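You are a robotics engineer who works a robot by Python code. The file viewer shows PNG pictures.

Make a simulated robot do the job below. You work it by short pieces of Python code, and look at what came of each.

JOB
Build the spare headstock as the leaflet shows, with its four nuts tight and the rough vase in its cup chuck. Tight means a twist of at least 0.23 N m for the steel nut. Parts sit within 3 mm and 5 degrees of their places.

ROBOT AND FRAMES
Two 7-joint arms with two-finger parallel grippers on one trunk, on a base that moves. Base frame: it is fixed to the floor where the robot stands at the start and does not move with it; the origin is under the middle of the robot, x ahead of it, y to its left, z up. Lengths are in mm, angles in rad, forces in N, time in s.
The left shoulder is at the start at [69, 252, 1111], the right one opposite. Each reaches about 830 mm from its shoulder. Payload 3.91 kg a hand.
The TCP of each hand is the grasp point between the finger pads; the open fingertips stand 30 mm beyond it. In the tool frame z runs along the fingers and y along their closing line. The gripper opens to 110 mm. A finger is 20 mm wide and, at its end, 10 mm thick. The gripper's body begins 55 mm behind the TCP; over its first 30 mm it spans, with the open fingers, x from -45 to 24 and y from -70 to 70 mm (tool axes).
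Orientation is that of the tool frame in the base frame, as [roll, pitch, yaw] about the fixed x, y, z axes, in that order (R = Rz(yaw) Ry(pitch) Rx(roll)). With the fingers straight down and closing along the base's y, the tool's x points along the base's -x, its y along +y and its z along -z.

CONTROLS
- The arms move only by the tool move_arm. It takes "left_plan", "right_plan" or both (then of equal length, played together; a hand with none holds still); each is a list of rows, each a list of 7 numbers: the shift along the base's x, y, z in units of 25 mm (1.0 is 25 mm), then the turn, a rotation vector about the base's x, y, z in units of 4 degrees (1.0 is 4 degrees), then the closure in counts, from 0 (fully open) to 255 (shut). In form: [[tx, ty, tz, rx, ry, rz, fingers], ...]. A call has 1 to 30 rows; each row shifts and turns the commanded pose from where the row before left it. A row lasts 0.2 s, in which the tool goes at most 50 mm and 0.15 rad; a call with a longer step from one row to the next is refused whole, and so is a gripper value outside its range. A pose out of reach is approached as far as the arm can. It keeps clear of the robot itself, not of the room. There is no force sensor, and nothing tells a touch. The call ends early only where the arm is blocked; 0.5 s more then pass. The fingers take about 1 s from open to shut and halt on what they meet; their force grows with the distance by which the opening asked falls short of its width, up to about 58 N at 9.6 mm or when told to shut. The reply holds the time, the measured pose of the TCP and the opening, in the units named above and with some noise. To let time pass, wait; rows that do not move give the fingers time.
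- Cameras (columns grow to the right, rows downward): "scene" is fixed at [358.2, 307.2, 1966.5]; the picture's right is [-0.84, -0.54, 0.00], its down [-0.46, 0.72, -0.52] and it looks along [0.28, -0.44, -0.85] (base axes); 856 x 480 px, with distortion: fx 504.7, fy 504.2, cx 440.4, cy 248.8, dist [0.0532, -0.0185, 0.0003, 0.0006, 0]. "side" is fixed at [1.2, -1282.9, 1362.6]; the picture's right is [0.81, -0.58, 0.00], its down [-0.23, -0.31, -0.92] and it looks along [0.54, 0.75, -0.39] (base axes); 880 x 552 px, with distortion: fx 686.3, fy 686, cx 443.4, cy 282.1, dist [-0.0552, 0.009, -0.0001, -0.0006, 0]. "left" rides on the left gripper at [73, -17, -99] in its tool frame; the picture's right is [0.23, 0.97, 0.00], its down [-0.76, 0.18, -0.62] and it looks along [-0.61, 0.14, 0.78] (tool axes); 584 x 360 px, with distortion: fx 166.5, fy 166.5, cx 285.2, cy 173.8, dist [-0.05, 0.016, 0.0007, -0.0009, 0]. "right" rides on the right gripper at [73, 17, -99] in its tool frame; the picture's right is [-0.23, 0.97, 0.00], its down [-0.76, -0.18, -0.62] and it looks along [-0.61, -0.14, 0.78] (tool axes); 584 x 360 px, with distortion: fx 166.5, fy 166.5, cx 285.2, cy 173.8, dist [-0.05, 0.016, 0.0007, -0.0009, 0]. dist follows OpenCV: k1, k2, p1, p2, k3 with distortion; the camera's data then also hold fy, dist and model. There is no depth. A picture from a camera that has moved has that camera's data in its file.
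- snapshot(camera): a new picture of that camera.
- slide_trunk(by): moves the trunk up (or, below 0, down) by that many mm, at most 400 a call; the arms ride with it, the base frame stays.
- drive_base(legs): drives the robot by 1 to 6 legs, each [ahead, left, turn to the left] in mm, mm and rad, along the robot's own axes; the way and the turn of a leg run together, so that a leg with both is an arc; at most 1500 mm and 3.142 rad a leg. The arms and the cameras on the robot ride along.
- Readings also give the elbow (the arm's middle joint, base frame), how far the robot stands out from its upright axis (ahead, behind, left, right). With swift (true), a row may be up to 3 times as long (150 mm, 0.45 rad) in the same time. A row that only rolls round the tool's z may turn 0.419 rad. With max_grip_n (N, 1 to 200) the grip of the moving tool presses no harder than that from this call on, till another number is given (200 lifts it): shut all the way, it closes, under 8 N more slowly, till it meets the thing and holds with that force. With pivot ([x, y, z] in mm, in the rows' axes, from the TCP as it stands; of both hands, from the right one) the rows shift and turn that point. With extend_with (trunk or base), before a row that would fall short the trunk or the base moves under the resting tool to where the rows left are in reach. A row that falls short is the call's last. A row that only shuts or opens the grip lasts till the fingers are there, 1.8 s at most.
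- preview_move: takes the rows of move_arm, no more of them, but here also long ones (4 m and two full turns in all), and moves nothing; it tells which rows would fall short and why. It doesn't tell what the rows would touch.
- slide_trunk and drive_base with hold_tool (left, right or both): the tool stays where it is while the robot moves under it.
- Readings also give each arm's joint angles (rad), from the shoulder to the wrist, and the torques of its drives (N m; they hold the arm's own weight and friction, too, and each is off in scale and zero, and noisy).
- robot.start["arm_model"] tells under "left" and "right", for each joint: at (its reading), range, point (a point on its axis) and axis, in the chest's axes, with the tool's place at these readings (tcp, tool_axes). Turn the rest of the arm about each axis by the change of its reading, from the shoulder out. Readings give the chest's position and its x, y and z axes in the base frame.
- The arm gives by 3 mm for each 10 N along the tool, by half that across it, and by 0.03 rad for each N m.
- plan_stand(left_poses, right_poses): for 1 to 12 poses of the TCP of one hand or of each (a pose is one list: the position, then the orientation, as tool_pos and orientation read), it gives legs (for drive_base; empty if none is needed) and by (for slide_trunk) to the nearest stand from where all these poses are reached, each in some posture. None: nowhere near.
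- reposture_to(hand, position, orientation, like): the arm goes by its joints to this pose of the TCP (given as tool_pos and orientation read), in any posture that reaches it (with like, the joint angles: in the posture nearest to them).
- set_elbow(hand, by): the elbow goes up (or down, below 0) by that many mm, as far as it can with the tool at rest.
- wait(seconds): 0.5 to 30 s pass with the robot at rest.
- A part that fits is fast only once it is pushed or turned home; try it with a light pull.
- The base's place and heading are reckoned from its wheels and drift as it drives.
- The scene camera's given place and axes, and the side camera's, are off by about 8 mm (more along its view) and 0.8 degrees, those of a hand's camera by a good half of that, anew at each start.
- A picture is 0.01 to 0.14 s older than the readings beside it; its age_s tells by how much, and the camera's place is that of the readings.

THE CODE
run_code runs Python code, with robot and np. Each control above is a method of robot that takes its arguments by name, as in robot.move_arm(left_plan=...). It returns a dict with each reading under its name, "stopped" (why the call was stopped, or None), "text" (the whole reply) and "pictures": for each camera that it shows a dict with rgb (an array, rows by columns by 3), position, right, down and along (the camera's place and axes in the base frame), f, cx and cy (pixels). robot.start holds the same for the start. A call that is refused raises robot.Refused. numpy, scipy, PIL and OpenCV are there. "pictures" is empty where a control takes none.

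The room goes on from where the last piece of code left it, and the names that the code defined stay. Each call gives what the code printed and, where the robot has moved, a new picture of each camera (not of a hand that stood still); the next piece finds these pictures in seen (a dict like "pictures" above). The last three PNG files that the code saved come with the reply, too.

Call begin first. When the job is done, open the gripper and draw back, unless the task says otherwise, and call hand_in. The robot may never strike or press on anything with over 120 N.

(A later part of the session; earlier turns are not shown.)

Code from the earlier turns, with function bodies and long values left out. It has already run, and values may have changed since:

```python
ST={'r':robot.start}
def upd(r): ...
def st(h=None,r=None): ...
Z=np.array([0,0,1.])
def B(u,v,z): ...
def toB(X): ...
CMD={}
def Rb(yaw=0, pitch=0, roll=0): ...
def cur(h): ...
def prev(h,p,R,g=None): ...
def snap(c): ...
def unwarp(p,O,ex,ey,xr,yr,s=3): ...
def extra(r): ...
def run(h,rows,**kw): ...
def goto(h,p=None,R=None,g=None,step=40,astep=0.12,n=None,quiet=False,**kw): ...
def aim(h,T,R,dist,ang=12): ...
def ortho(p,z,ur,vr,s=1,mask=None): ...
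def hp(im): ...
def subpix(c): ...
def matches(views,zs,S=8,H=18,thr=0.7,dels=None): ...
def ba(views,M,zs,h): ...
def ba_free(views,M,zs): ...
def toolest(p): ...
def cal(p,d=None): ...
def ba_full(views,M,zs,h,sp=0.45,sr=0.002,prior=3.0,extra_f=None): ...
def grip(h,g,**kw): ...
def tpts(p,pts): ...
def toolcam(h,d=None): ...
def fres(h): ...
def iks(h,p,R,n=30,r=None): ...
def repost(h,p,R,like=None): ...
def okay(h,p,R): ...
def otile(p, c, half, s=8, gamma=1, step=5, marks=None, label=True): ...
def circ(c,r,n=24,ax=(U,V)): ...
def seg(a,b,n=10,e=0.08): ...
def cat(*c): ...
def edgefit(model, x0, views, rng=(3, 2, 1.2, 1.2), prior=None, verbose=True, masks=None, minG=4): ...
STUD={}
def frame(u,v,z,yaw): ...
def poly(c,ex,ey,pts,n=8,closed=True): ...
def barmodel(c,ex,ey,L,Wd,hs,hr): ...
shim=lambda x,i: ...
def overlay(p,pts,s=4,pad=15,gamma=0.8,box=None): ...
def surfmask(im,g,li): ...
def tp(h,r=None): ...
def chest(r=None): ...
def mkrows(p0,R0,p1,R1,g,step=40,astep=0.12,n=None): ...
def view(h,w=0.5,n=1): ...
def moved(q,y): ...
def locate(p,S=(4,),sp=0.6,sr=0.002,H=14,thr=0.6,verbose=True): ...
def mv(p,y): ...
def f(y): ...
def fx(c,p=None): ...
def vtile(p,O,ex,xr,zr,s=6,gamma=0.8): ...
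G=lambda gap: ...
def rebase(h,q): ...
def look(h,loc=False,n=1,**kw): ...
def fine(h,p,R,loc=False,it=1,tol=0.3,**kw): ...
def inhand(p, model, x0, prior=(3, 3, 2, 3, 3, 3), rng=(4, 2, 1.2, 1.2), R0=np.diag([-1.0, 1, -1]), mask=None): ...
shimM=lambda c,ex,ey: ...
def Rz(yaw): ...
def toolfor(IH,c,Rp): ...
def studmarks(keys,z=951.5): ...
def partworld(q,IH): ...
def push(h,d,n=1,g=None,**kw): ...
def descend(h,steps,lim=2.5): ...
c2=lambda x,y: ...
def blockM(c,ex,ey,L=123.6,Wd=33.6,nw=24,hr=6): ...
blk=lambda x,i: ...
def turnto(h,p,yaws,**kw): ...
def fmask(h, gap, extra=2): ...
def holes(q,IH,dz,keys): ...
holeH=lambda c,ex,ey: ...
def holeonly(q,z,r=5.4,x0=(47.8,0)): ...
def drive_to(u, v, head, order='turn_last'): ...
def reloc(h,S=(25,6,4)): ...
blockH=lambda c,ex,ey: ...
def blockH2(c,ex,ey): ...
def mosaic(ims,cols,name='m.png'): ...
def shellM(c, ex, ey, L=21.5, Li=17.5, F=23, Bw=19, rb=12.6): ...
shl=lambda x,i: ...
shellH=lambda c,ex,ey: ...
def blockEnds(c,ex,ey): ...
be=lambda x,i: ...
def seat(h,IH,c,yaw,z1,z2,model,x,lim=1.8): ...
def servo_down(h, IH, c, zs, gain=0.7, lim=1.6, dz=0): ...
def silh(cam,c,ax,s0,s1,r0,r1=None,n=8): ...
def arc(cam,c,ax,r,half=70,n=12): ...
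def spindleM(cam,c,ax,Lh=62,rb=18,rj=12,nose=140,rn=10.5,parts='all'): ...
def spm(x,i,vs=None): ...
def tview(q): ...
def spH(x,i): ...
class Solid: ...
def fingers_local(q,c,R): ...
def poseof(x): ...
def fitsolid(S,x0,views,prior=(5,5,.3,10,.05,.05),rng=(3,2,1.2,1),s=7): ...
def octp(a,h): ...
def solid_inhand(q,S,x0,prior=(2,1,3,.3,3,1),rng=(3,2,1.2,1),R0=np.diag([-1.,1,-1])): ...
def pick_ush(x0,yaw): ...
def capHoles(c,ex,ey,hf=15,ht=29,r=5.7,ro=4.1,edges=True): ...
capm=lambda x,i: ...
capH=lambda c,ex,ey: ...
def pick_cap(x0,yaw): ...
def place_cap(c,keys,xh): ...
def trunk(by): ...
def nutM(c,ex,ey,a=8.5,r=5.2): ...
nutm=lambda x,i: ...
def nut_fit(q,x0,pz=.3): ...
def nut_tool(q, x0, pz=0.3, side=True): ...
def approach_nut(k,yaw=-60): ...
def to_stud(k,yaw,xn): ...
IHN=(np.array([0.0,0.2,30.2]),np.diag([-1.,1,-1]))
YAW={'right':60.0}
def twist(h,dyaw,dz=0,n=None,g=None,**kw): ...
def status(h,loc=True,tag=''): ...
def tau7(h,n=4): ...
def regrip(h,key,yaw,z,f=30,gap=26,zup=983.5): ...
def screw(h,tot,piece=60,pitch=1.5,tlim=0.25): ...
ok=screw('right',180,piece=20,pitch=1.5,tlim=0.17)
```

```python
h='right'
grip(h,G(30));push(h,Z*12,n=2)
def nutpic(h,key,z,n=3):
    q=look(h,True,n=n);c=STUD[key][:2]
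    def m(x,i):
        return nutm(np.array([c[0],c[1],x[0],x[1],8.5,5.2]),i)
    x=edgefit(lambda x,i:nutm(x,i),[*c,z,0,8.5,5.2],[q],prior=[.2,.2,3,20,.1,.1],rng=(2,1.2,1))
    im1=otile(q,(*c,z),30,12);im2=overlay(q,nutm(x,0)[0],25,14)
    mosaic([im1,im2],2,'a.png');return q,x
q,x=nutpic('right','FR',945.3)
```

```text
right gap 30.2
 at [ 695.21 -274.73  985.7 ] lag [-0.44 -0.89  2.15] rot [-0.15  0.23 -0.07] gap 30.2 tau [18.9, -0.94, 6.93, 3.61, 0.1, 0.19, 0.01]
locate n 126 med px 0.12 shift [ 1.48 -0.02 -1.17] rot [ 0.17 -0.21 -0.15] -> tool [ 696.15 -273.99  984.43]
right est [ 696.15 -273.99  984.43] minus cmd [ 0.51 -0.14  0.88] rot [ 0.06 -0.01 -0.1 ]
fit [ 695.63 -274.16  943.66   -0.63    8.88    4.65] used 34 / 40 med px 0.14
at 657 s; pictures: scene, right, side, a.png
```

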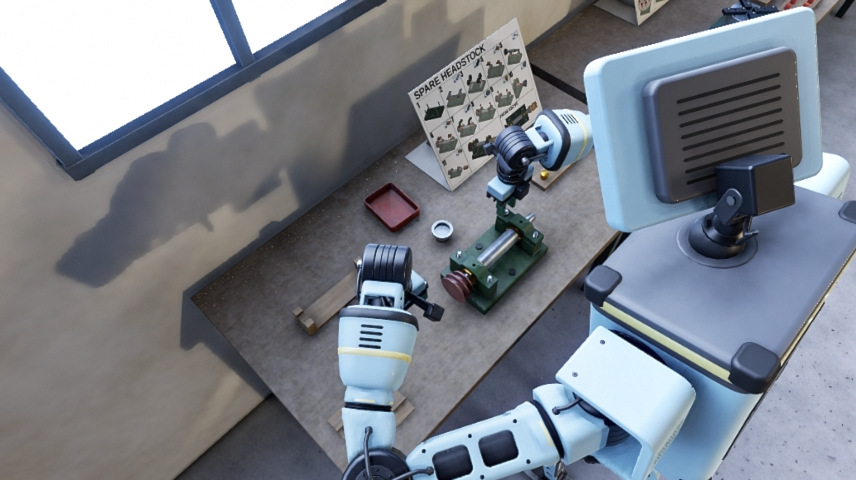

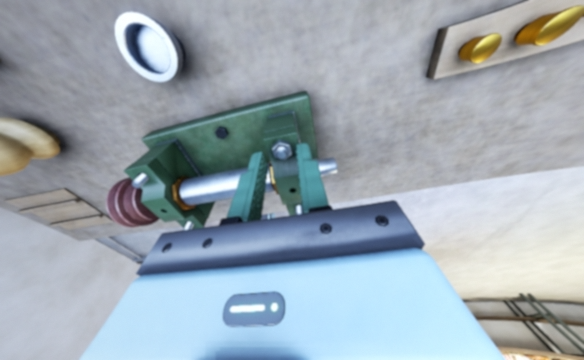

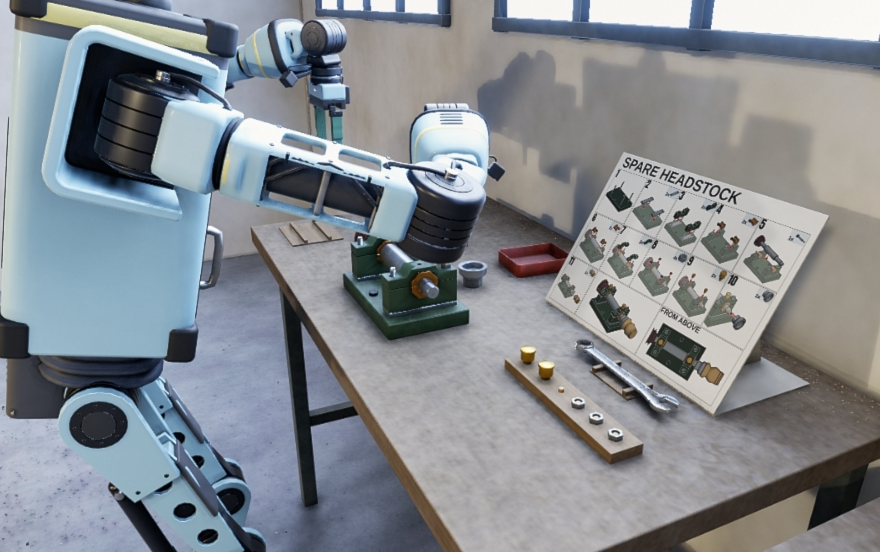

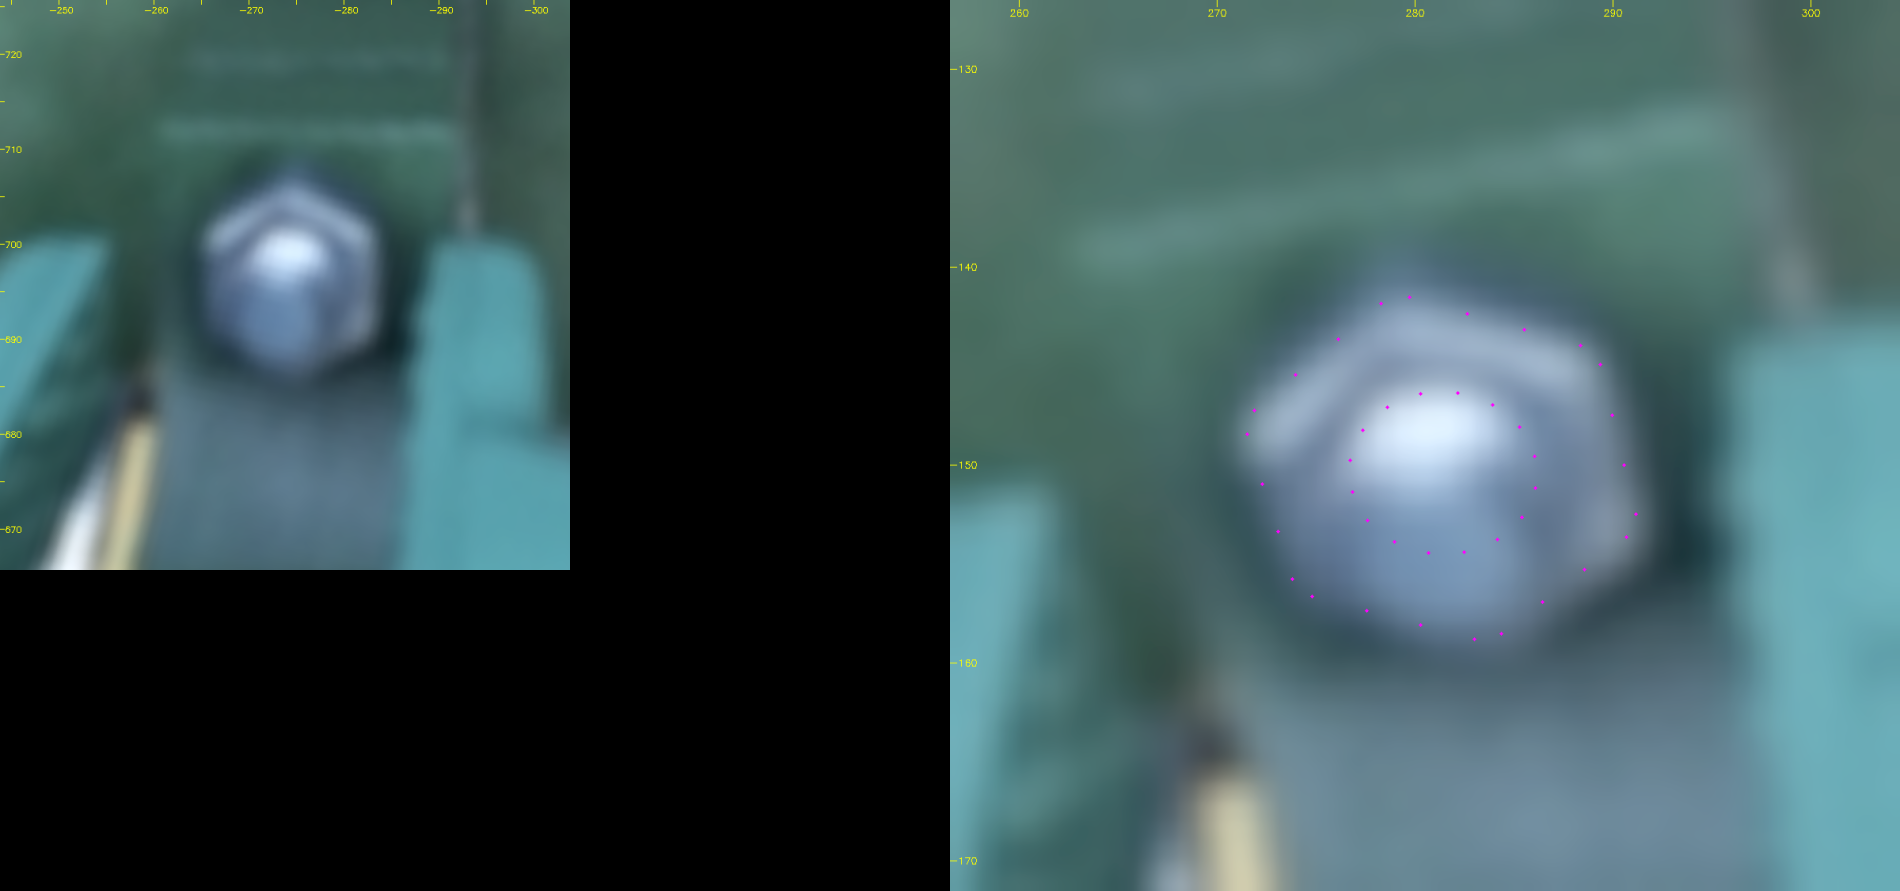

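```python
grip('right',G(22))
q=regrip('right','FR',0,969.3,gap=22)
ok=screw('right',30,piece=15,pitch=1.5,tlim=0.17)
for i in range(2):
    if not ok: break
    q=regrip('right','FR',30,969.3,gap=22,zup=979)
    ok=screw('right',60,piece=15,pitch=1.5,tlim=0.17)
```

```text
right gap 22.4
open yaw 0 tool [ 696.4  -274.04  969.3 ] lag [ 0.75 -0.2   0.  ] rot [-0.18  0.06 -0.14] gap 22.4 tau567 [-0.02, 0.14, -0.05] q7 -1.909
right gap 16.4
shut yaw 0 tool [ 696.52 -274.23  969.31] lag [ 0.88 -0.39  0.01] rot [-0.23  0.11 -0.17] gap 16.4 tau567 [-0.1, 0.09, -0.05] q7 -1.909
 yaw -15 tool [ 696.36 -274.38  969.23] lag [ 0.72 -0.54 -0.01] rot [-0.24  0.13 -0.42] gap 16.4 tau567 [0.48, -0.19, -0.05] q7 -1.644
 yaw -30 tool [ 696.13 -274.41  969.12] lag [ 0.49 -0.57 -0.05] rot [-0.41  0.14 -0.16] gap 16.4 tau567 [0.04, -0.67, -0.01] q7 -1.391
right gap 22.2
open yaw 30 tool [ 695.92 -273.86  969.54] lag [ 0.27 -0.02  0.24] rot [-0.08  0.07  0.3 ] gap 22.2 tau567 [-0.02, 0.11, -0.05] q7 -2.435
right gap 16.2
shut yaw 30 tool [ 696.2  -274.15  969.18] lag [ 0.56 -0.3  -0.12] rot [-0.18  0.03  0.25] gap 16.2 tau567 [0.43, -0.13, -0.05] q7 -2.433
 yaw 15 tool [ 695.91 -274.04  969.21] lag [ 0.27 -0.2  -0.03] rot [-0.22  0.    0.38] gap 16.2 tau567 [0.45, -0.27, -0.03] q7 -2.176
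 yaw 0 tool [ 696.29 -274.28  969.02] lag [ 0.65 -0.44 -0.15] rot [-0.24  0.12  0.15] gap 16.2 tau567 [0.5, -0.17, 0.0] q7 -1.915
 yaw -15 tool [ 695.95 -274.47  968.88] lag [ 0.3  -0.63 -0.23] rot [-0.08 -0.24  0.33] gap 16.2 tau567 [0.45, -0.15, -0.03] q7 -1.655
 yaw -30 tool [ 695.88 -274.53  968.84] lag [ 0.23 -0.68 -0.21] rot [-0.09 -0.13  0.11] gap 16.2 tau567 [0.25, -0.55, 0.04] q7 -1.395
right gap 22.1
open yaw 30 tool [ 694.7  -274.29  969.44] lag [-0.94 -0.45  0.14] rot [ 0.14 -0.2  -0.32] gap 22.1 tau567 [-0.01, 0.13, -0.04] q7 -2.421
right gap 16.1
shut yaw 30 tool [ 694.95 -274.89  969.45] lag [-0.7  -1.04  0.15] rot [ 0.12 -0.24 -0.35] gap 16.1 tau567 [0.02, 0.07, -0.07] q7 -2.421
 yaw 15 tool [ 695.15 -274.46  969.3 ] lag [-0.49 -0.62  0.06] rot [-0.   -0.05 -0.35] gap 16.1 tau567 [-0.18, -0.28, -0.06] q7 -2.164
 yaw 0 tool [ 695.25 -274.43  968.93] lag [-0.4  -0.59 -0.24] rot [-0.08  0.06 -0.43] gap 16.1 tau567 [-0.29, -0.35, -0.01] q7 -1.904
 yaw -15 tool [ 694.99 -274.26  968.83] lag [-0.66 -0.42 -0.28] rot [-0.05 -0.08 -0.3 ] gap 16.1 tau567 [-0.05, 0.08, -0.08] q7 -1.646
 yaw -30 tool [ 695.06 -274.05  968.8 ] lag [-0.58 -0.21 -0.25] rot [-0.08 -0.04 -0.32] gap 16.1 tau567 [-0.05, 0.11, -0.11] q7 -1.386
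at 690 s; pictures: scene, right, side
```

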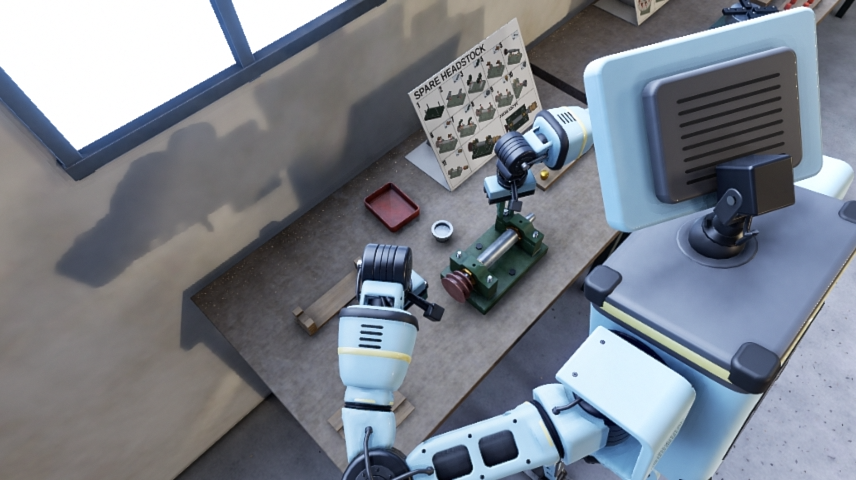

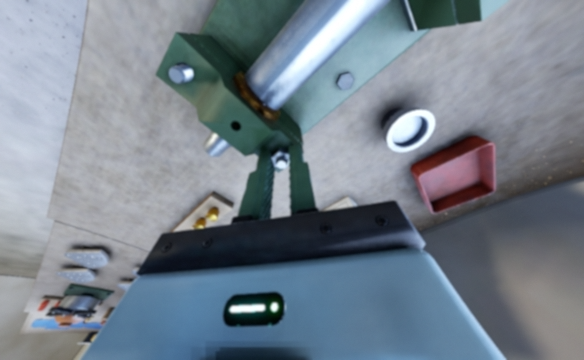

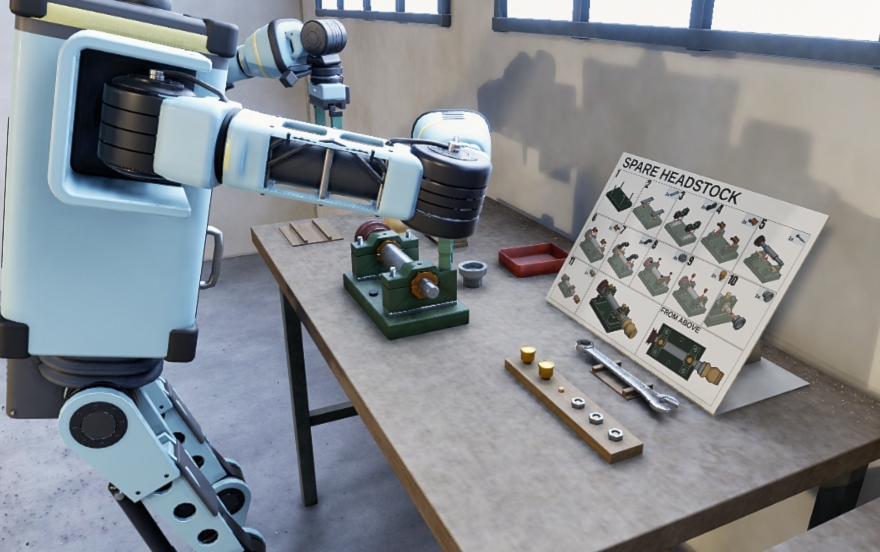

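```python
import io,contextlib
def quiet(f,*a,**k):
    s=io.StringIO()
    with contextlib.redirect_stdout(s): r=f(*a,**k)
    t=s.getvalue()
    for l in t.splitlines():
        if 'NOTE' in l or '!!' in l: print(l)
    return r
for i in range(4):
    q=quiet(regrip,'right','FR',30,969.2,gap=22,zup=979)
    ok=screw('right',60,piece=15,pitch=1.5,tlim=0.17)
    if not ok: break
```

```text
yaw 15 tool [ 696.54 -274.03  969.04] lag [ 0.89 -0.18 -0.1 ] rot [-0.11  0.41 -0.12] gap 16.1 tau567 [0.28, -0.34, 0.02] q7 -2.175
 yaw 0 tool [ 696.65 -274.19  968.54] lag [ 1.   -0.35 -0.53] rot [-0.13  0.16 -0.17] gap 16.1 tau567 [0.39, -0.44, -0.02] q7 -1.913
 yaw -15 tool [ 696.57 -274.4   968.5 ] lag [ 0.93 -0.55 -0.51] rot [-0.14  0.38 -0.13] gap 16.1 tau567 [0.18, -0.52, 0.0] q7 -1.656
 yaw -30 tool [ 696.19 -274.73  968.34] lag [ 0.55 -0.89 -0.61] rot [-0.02  0.23 -0.28] gap 16.1 tau567 [0.44, -0.41, -0.02] q7 -1.395
 yaw 15 tool [ 695.61 -274.5   969.05] lag [-0.04 -0.66 -0.09] rot [ 0.35 -0.12 -0.38] gap 16.5 tau567 [0.03, 0.07, -0.06] q7 -2.166
 yaw 0 tool [ 695.71 -274.46  968.69] lag [ 0.07 -0.61 -0.38] rot [ 0.25 -0.17 -0.06] gap 16.5 tau567 [0.01, 0.05, -0.05] q7 -1.913
 yaw -15 tool [ 695.61 -274.43  968.71] lag [-0.04 -0.58 -0.3 ] rot [ 0.02 -0.17 -0.13] gap 16.5 tau567 [0.36, -0.22, 0.05] q7 -1.649
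 yaw -30 tool [ 695.35 -274.39  968.59] lag [-0.29 -0.55 -0.36] rot [-0.22 -0.48 -0.3 ] gap 16.5 tau567 [0.09, -0.66, 0.08] q7 -1.384
 yaw 15 tool [ 696.06 -274.15  969.08] lag [ 0.41 -0.31 -0.06] rot [-0.4   0.11  0.36] gap 16.5 tau567 [0.53, -0.02, 0.1] q7 -2.178
 yaw 0 tool [ 696.05 -274.33  969.  ] lag [ 0.4  -0.49 -0.08] rot [-0.11  0.02  0.25] gap 16.5 tau567 [0.58, -0.13, 0.05] q7 -1.918
 yaw -15 tool [ 696.07 -274.41  968.9 ] lag [ 0.42 -0.57 -0.12] rot [0.01 0.22 0.25] gap 16.6 tau567 [0.54, -0.28, 0.18] q7 -1.662
torque/stop
at 722 s; pictures: scene, right, side
```

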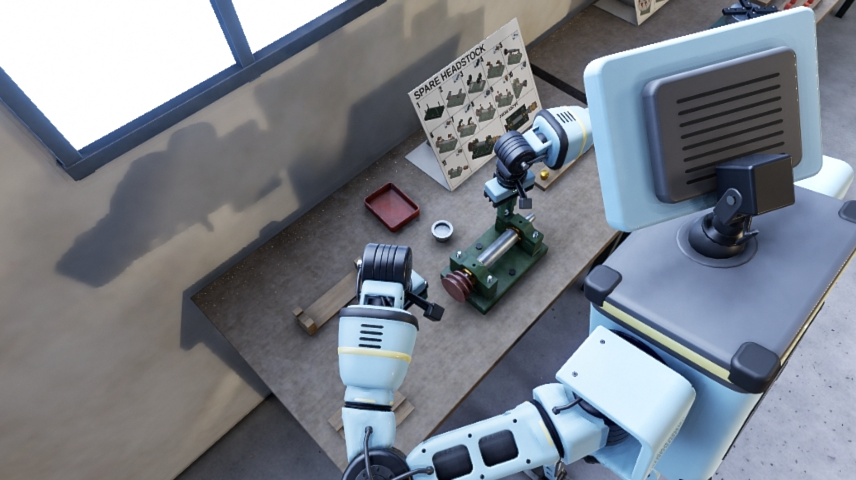

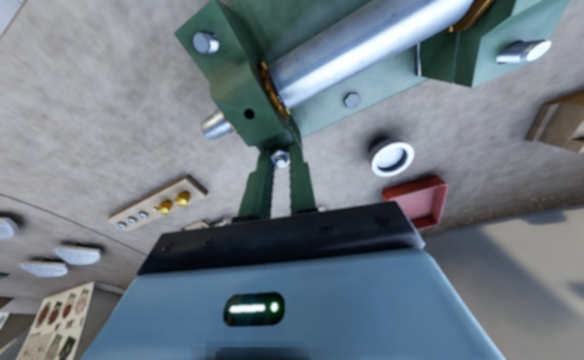

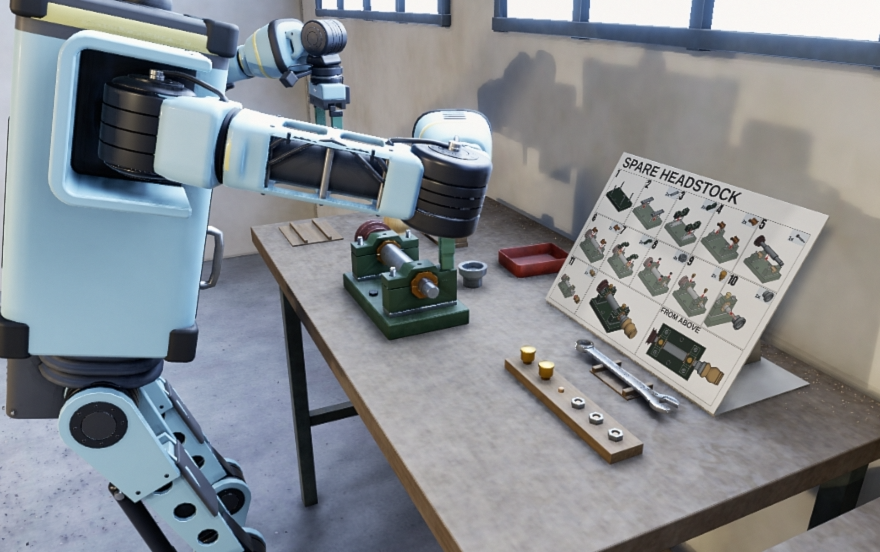

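```python
h='right'
print('tau now',tau7(h,4))
grip(h,255,max_grip_n=200)
print('tau now',tau7(h,4))
def tighten(h,maxdeg,target=0.42,piece=5):
    done=0
    while done<maxdeg-0.1:
        twist(h,-piece,n=2);done+=piece
        t=tau7(h,3);status(h,tag='tau %.3f'%t)
        if t>target: return True
    return False
tighten(h,20)
```

```text
tau now 0.060000000000000005
right gap 15.9
tau now 0.042499999999999996
tau 0.090 yaw -20 tool [ 695.79 -274.38  968.83] lag [ 0.15 -0.54 -0.18] rot [-0.16 -0.06  0.15] gap 15.9 tau567 [0.64, -0.23, 0.04] q7 -1.569
tau 0.177 yaw -25 tool [ 695.82 -274.45  968.87] lag [ 0.18 -0.6  -0.14] rot [0.09 0.1  0.11] gap 15.9 tau567 [0.31, -0.58, 0.09] q7 -1.485
tau 0.117 yaw -30 tool [ 695.65 -274.41  968.81] lag [ 0.   -0.57 -0.2 ] rot [-0.07 -0.1   0.27] gap 15.9 tau567 [0.3, -0.59, 0.08] q7 -1.4
tau 0.130 yaw -35 tool [ 695.47 -274.67  968.81] lag [-0.18 -0.83 -0.2 ] rot [ 0.01 -0.2   0.15] gap 15.9 tau567 [0.6, -0.19, -0.03] q7 -1.309
at 738 s; pictures: scene, right, side
```

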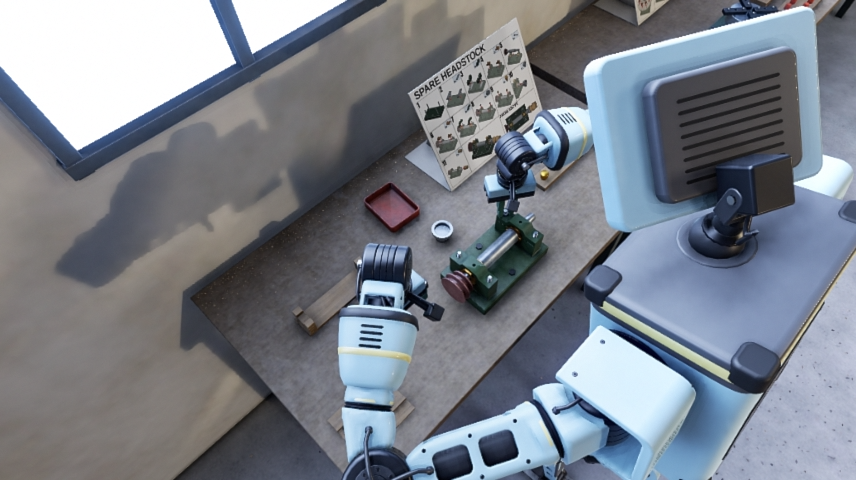

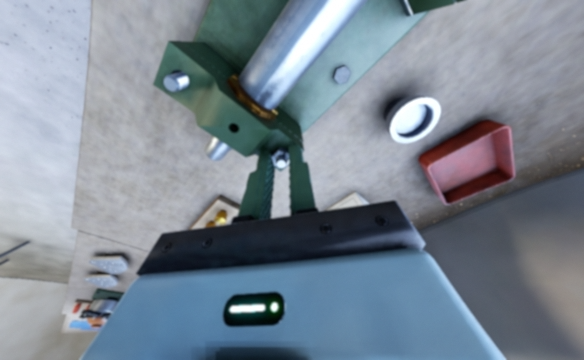

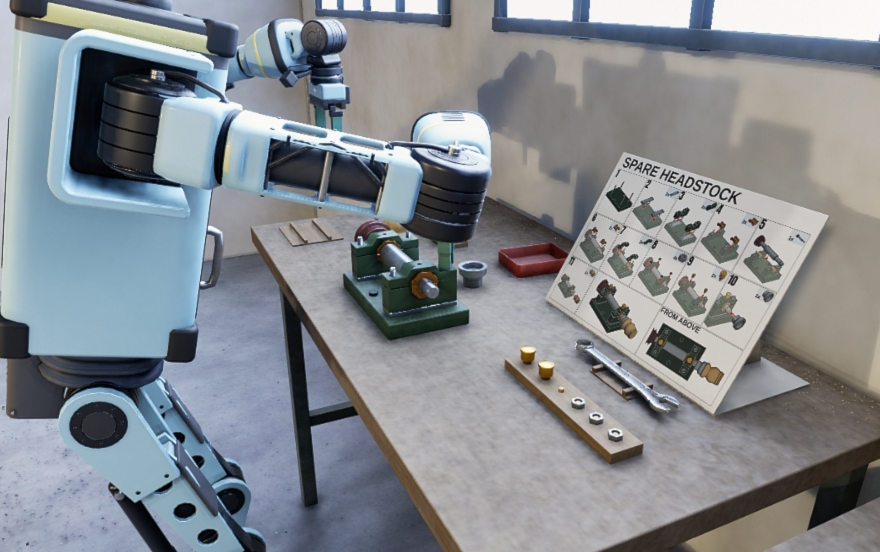

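```python
q=quiet(regrip,'right','FR',25,968.6,f=200,gap=22,zup=979)
print('tau',tau7(h,4))
tighten(h,60,piece=10)
```

```text
Traceback (most recent call last):
  File "code95", line 2, in <module>
    q=quiet(regrip,'right','FR',25,968.6,f=200,gap=22,zup=979)
TypeError: quiet() got multiple values for argument 'f'
at 738 s; pictures: none, as the robot has not moved
```

```python
def quiet(fn_,*a,**k):
    s=io.StringIO()
    with contextlib.redirect_stdout(s): r=fn_(*a,**k)
    for l in s.getvalue().splitlines():
        if 'NOTE' in l or '!!' in l: print(l)
    return r
q=quiet(regrip,'right','FR',25,968.6,f=200,gap=22,zup=979)
print('tau',tau7(h,4))
tighten(h,60,piece=10)
```

```text
tau 0.08499999999999999
tau 0.230 yaw 15 tool [ 696.28 -274.1   968.41] lag [ 0.63 -0.25 -0.19] rot [ 0.22 -0.45  0.18] gap 16.0 tau567 [0.41, -0.19, 0.15] q7 -2.175
tau 0.200 yaw 5 tool [ 696.65 -274.26  968.17] lag [ 1.   -0.41 -0.43] rot [ 0.06 -0.14  0.18] gap 16.0 tau567 [0.07, 0.2, 0.09] q7 -2.007
tau 0.270 yaw -5 tool [ 696.5  -274.35  968.19] lag [ 0.85 -0.51 -0.41] rot [ 0.04 -0.24  0.17] gap 16.0 tau567 [0.64, -0.26, 0.11] q7 -1.831
tau 0.297 yaw -15 tool [ 696.39 -274.68  968.07] lag [ 0.75 -0.84 -0.53] rot [ 0.19 -0.15 -0.03] gap 15.9 tau567 [0.27, -0.4, 0.15] q7 -1.658
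tau 0.257 yaw -25 tool [ 696.3  -274.49  968.05] lag [ 0.66 -0.64 -0.55] rot [-0.23 -0.18  0.16] gap 16.4 tau567 [0.26, -0.57, 0.16] q7 -1.485
tau 0.320 yaw -35 tool [ 695.82 -274.61  967.95] lag [ 0.18 -0.77 -0.65] rot [-0.32 -0.22  0.07] gap 16.4 tau567 [0.23, -0.65, 0.25] q7 -1.311
at 763 s; pictures: scene, side
```

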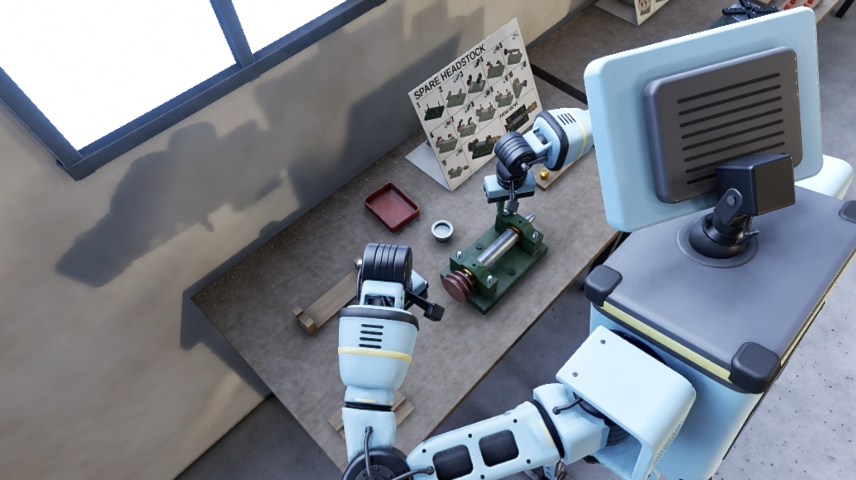

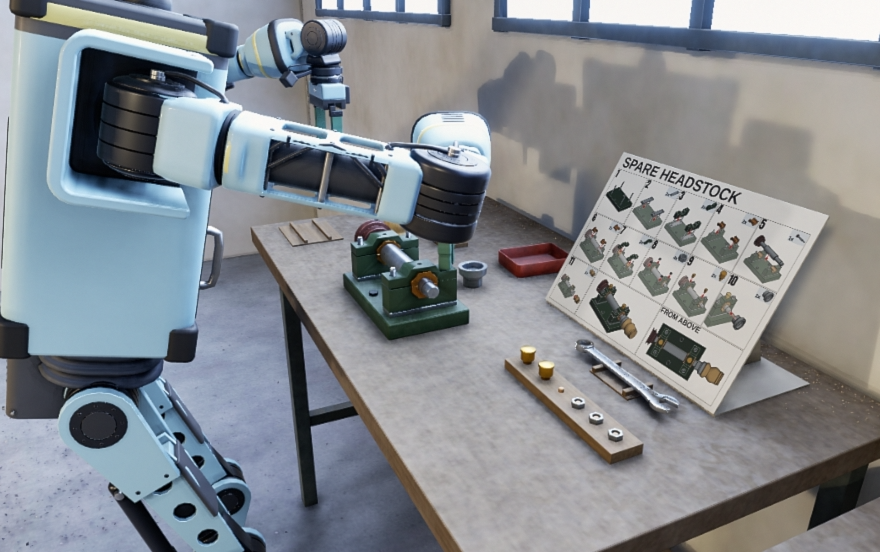

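```python
HEX={'FR':25}
grip('right',G(22))
goto('right',B(*STUD['FR'][:2],1010),step=12,quiet=True)
goto('right',B(700,-540,1010),Rb(-60),step=35,quiet=True);YAW['right']=-60
x,q=approach_nut(1);print(x)
im1=otile(q,(x[0],x[1],864.3),30,12);mosaic([im1],1,'a.png')
```

```text
right gap 22.5
right est [ 728.38 -623.44  900.29] minus cmd [-0.67  1.16  0.29] rot [ 0.19 -0.28 -0.01]
right est [ 729.46 -624.13  899.08] minus cmd [ 0.41  0.47 -0.92] rot [-0.12 -0.   -0.05]
fit [ 728.96 -622.82  864.27    0.06    8.47    5.18] used 40 / 40 med px 0.12
right est [ 728.46 -623.99  888.31] minus cmd [-0.5  -1.17 -0.69] rot [-0.11  0.04 -0.04]
[ 728.96 -622.82  864.27    0.06    8.47    5.18]
at 771 s; pictures: scene, right, side, a.png
```

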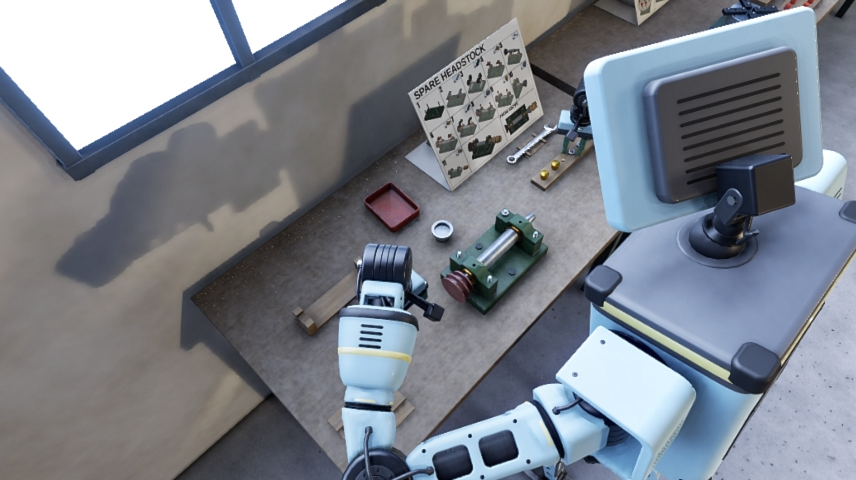

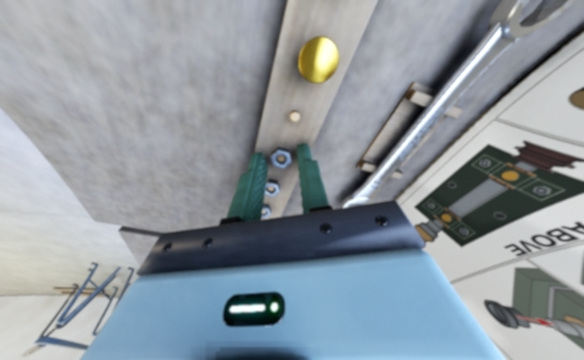

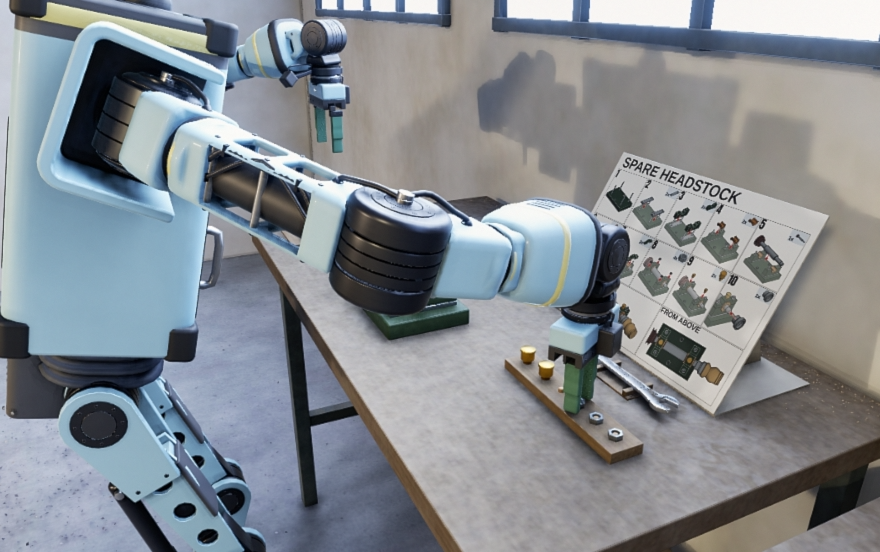

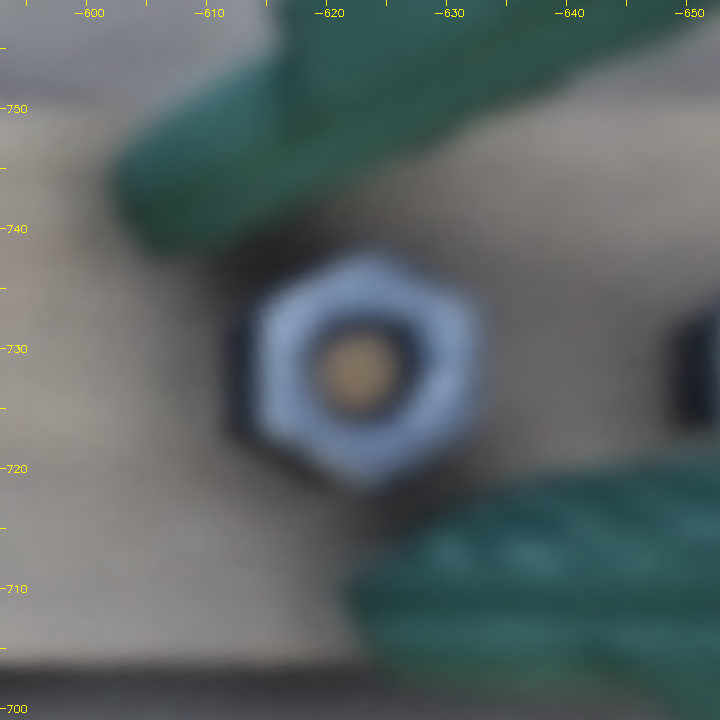

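```python
def pick_nut(x,q,z=887.3):
    h='right'
    x=nut_fit(q,x);rebase(h,q)
    goto(h,B(x[0],x[1],z),Rb(-60+x[3]*.5),quiet=True);q=look(h)
    x=nut_fit(q,x);d=B(*x[:3])-q['tool'][0];print('nut in tool',q['tool'][1].T@d)
    grip(h,255,max_grip_n=30);q=look(h)
    zt=q['tool'][0][2]-864.3
    xn,im0=nut_tool(q,[0,0,zt,0]);print('gripped',xn)
    goto(h,cur(h)[0]+Z*12,step=4,quiet=True);goto(h,cur(h)[0]+Z*40,step=10,quiet=True);q=look(h)
    xn2,im1=nut_tool(q,xn);print('lifted',xn2,'gap',q['gap'])
    mosaic([im0,im1],2,'a.png');return xn2
xn=pick_nut(x,q)
for k in ['NR','FL','NL']:
    for yw in (60,30,0):
        pass
print(ST['r']['right_joint angles'])
```

```text
fit [ 728.34 -623.06  864.27    0.14    8.51    5.13] used 40 / 40 med px 0.14
right est [ 729.23 -622.79  887.67] minus cmd [0.88 0.27 0.37] rot [-0.11 -0.02 -0.12]
fit [ 729.2  -623.56  864.28    0.32    8.55    5.05] used 40 / 40 med px 0.12
nut in tool [-0.61 -0.39 23.4 ]
right gap 16.1
right est [ 729.23 -622.68  887.67] minus cmd [0.88 0.38 0.37] rot [-0.11 -0.02 -0.09]
fit [-0.68  0.88 23.46 -0.35] used 34 / 40 med px 0.19
gripped [-0.68  0.88 23.46 -0.35]
right est [ 729.22 -622.36  940.25] minus cmd [0.87 0.7  0.95] rot [-0.1   0.03 -0.1 ]
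fit [-1.01  0.49 23.55 -2.55] used 35 / 40 med px 0.33
lifted [-1.01  0.49 23.55 -2.55] gap 16.1
[1.454, 1.061, -1.351, 1.471, -1.737, 1.457, -1.698]
at 776 s; pictures: scene, right, side, a.png
```

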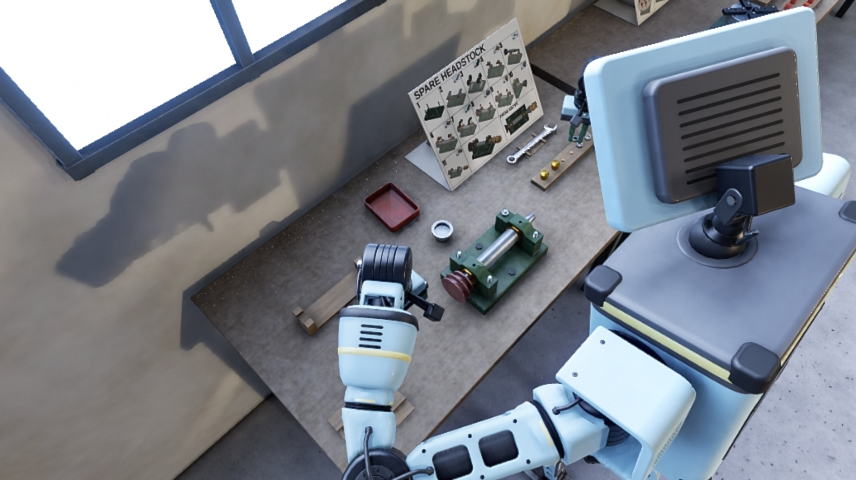

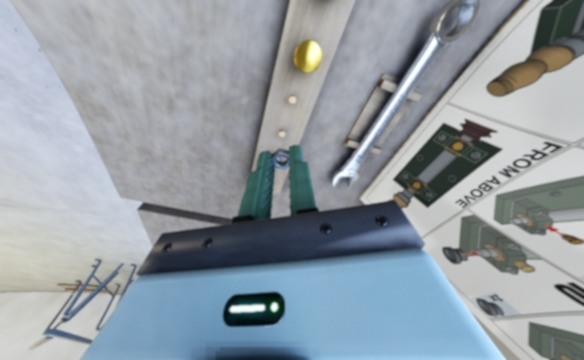

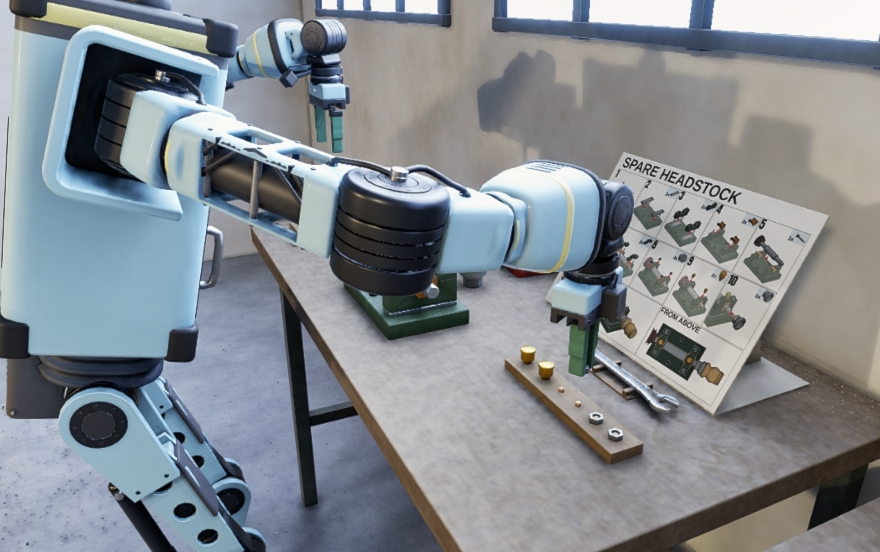

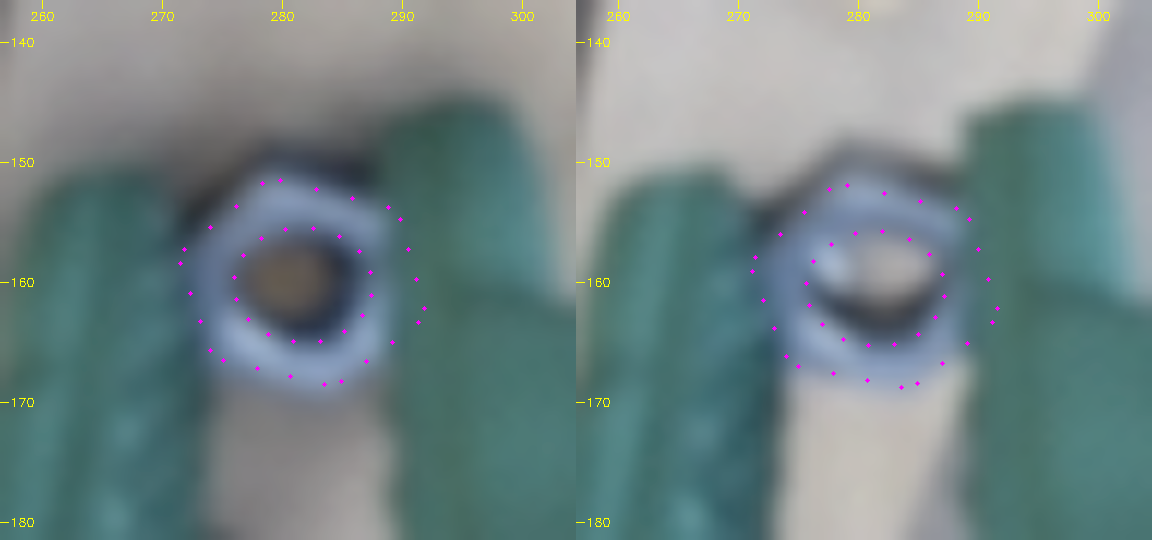

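```python
h='right'
q,xn2,im=to_stud('NR',0,xn);YAW[h]=0;print(xn2,ST['r']['right_joint angles'])
IHN=(np.array([-0.75,0.2,31.45]),IHN[1])
ok,q=servo_down(h,IHN,STUD['NR'][:2],[955,953],lim=1.2)
im2=otile(q,(*STUD['NR'][:2],951.5),30,12)
mosaic([im,im2],2,'a.png')
```

```text
locate n 122 med px 0.11 shift [ 0.13  0.04 -1.24] rot [-0.08 -0.07 -0.03] -> tool [ 601.88 -275.99  993.55]
right est [ 601.88 -275.99  993.55] minus cmd [ 1.63 -1.31  1.55] rot [ 0.11 -0.01  0.1 ]
fit [-1.91 -0.05 24.29 -2.19] used 38 / 40 med px 0.37
[-1.91 -0.05 24.29 -2.19] [1.564, 0.531, -1.447, 2.066, -1.766, 1.667, -1.635]
part [ 602.65 -275.7   962.22] err [ 2.4  -1.02] lag 1.7
at 783 s; pictures: scene, right, side, a.png
```

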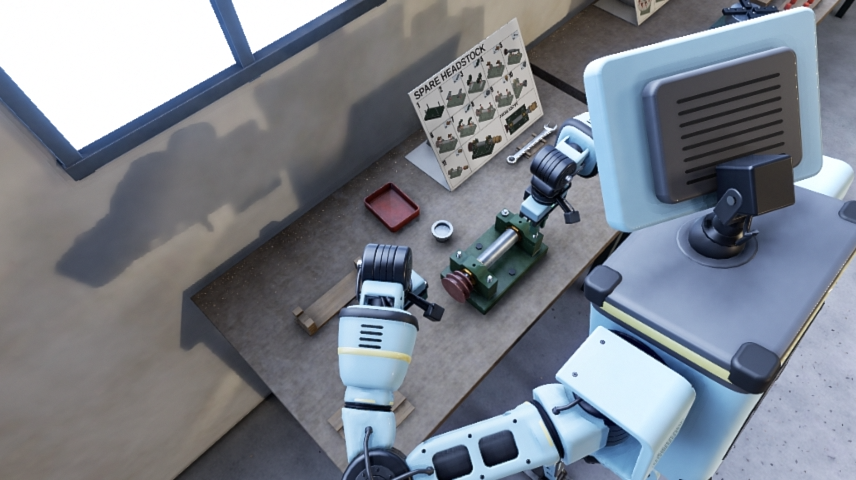

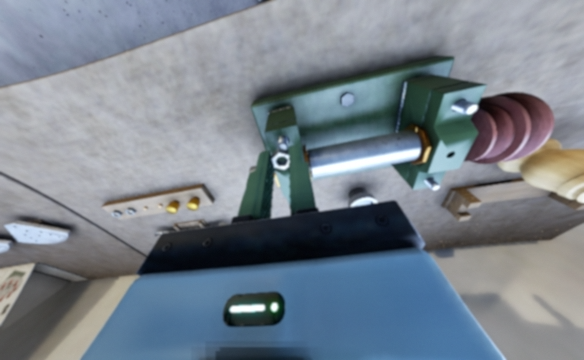

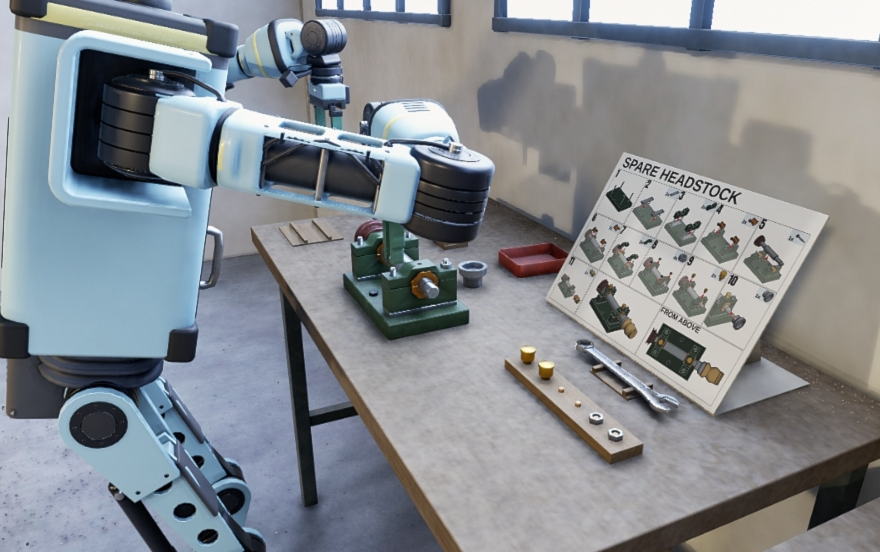

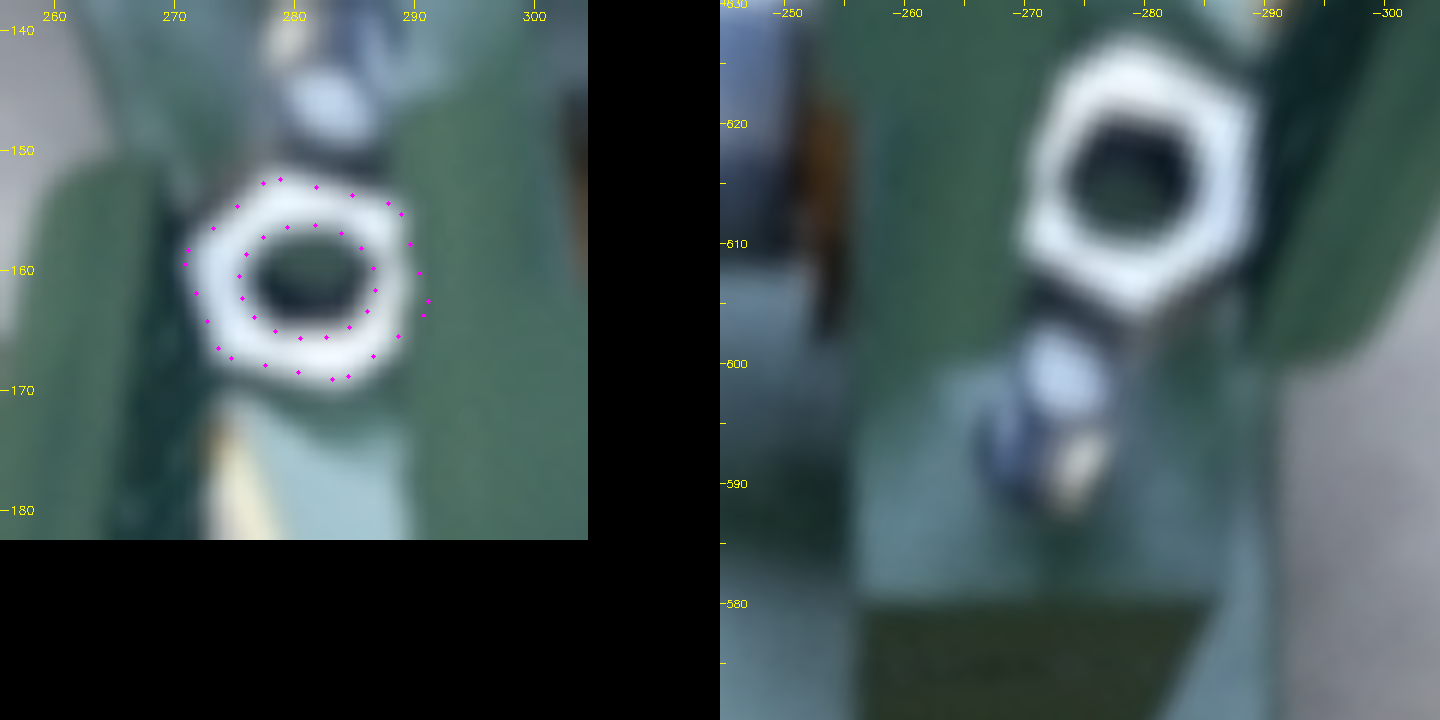

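```python
rebase(h,q);CMD[h]=(CMD[h][0],CMD[h][1])
goto(h,cur(h)[0],Rb(0),quiet=True)
IHN=(np.array([-1.0,0.2,31.45]),IHN[1])
ok,q=servo_down(h,IHN,STUD['NR'][:2],[956,954,953,950,947,944,942.5,941],lim=1.2)
im2=otile(q,(*STUD['NR'][:2],951.5),30,12)
mosaic([im2],1,'a.png');status(h)
```

```text
part [ 603.58 -274.91  962.1 ] err [ 3.32 -0.23] lag -0.1
part [ 600.89 -275.12  956.18] err [ 0.64 -0.44] lag 0.1
part [ 600.1  -274.28  953.68] err [-0.15  0.4 ] lag -0.3
part [ 600.81 -274.98  952.58] err [ 0.56 -0.3 ] lag -0.7
part [ 600.12 -274.26  950.46] err [-0.14  0.42] lag -0.2
part [ 600.1  -274.85  946.7 ] err [-0.16 -0.17] lag -0.5
part [ 599.75 -274.7   944.07] err [-0.51 -0.02] lag -0.5
part [ 599.53 -274.49  942.79] err [-0.72  0.19] lag -0.2
part [ 599.56 -274.46  942.79] err [-0.69  0.22] lag 1.6
 yaw 0 tool [ 598.6  -274.71  974.24] lag [-1.19  1.26  1.63] rot [0.04 0.05 0.18] gap 16.1 tau567 [-0.8, -0.08, -0.05] q7 -1.637
at 793 s; pictures: scene, right, side, a.png
```

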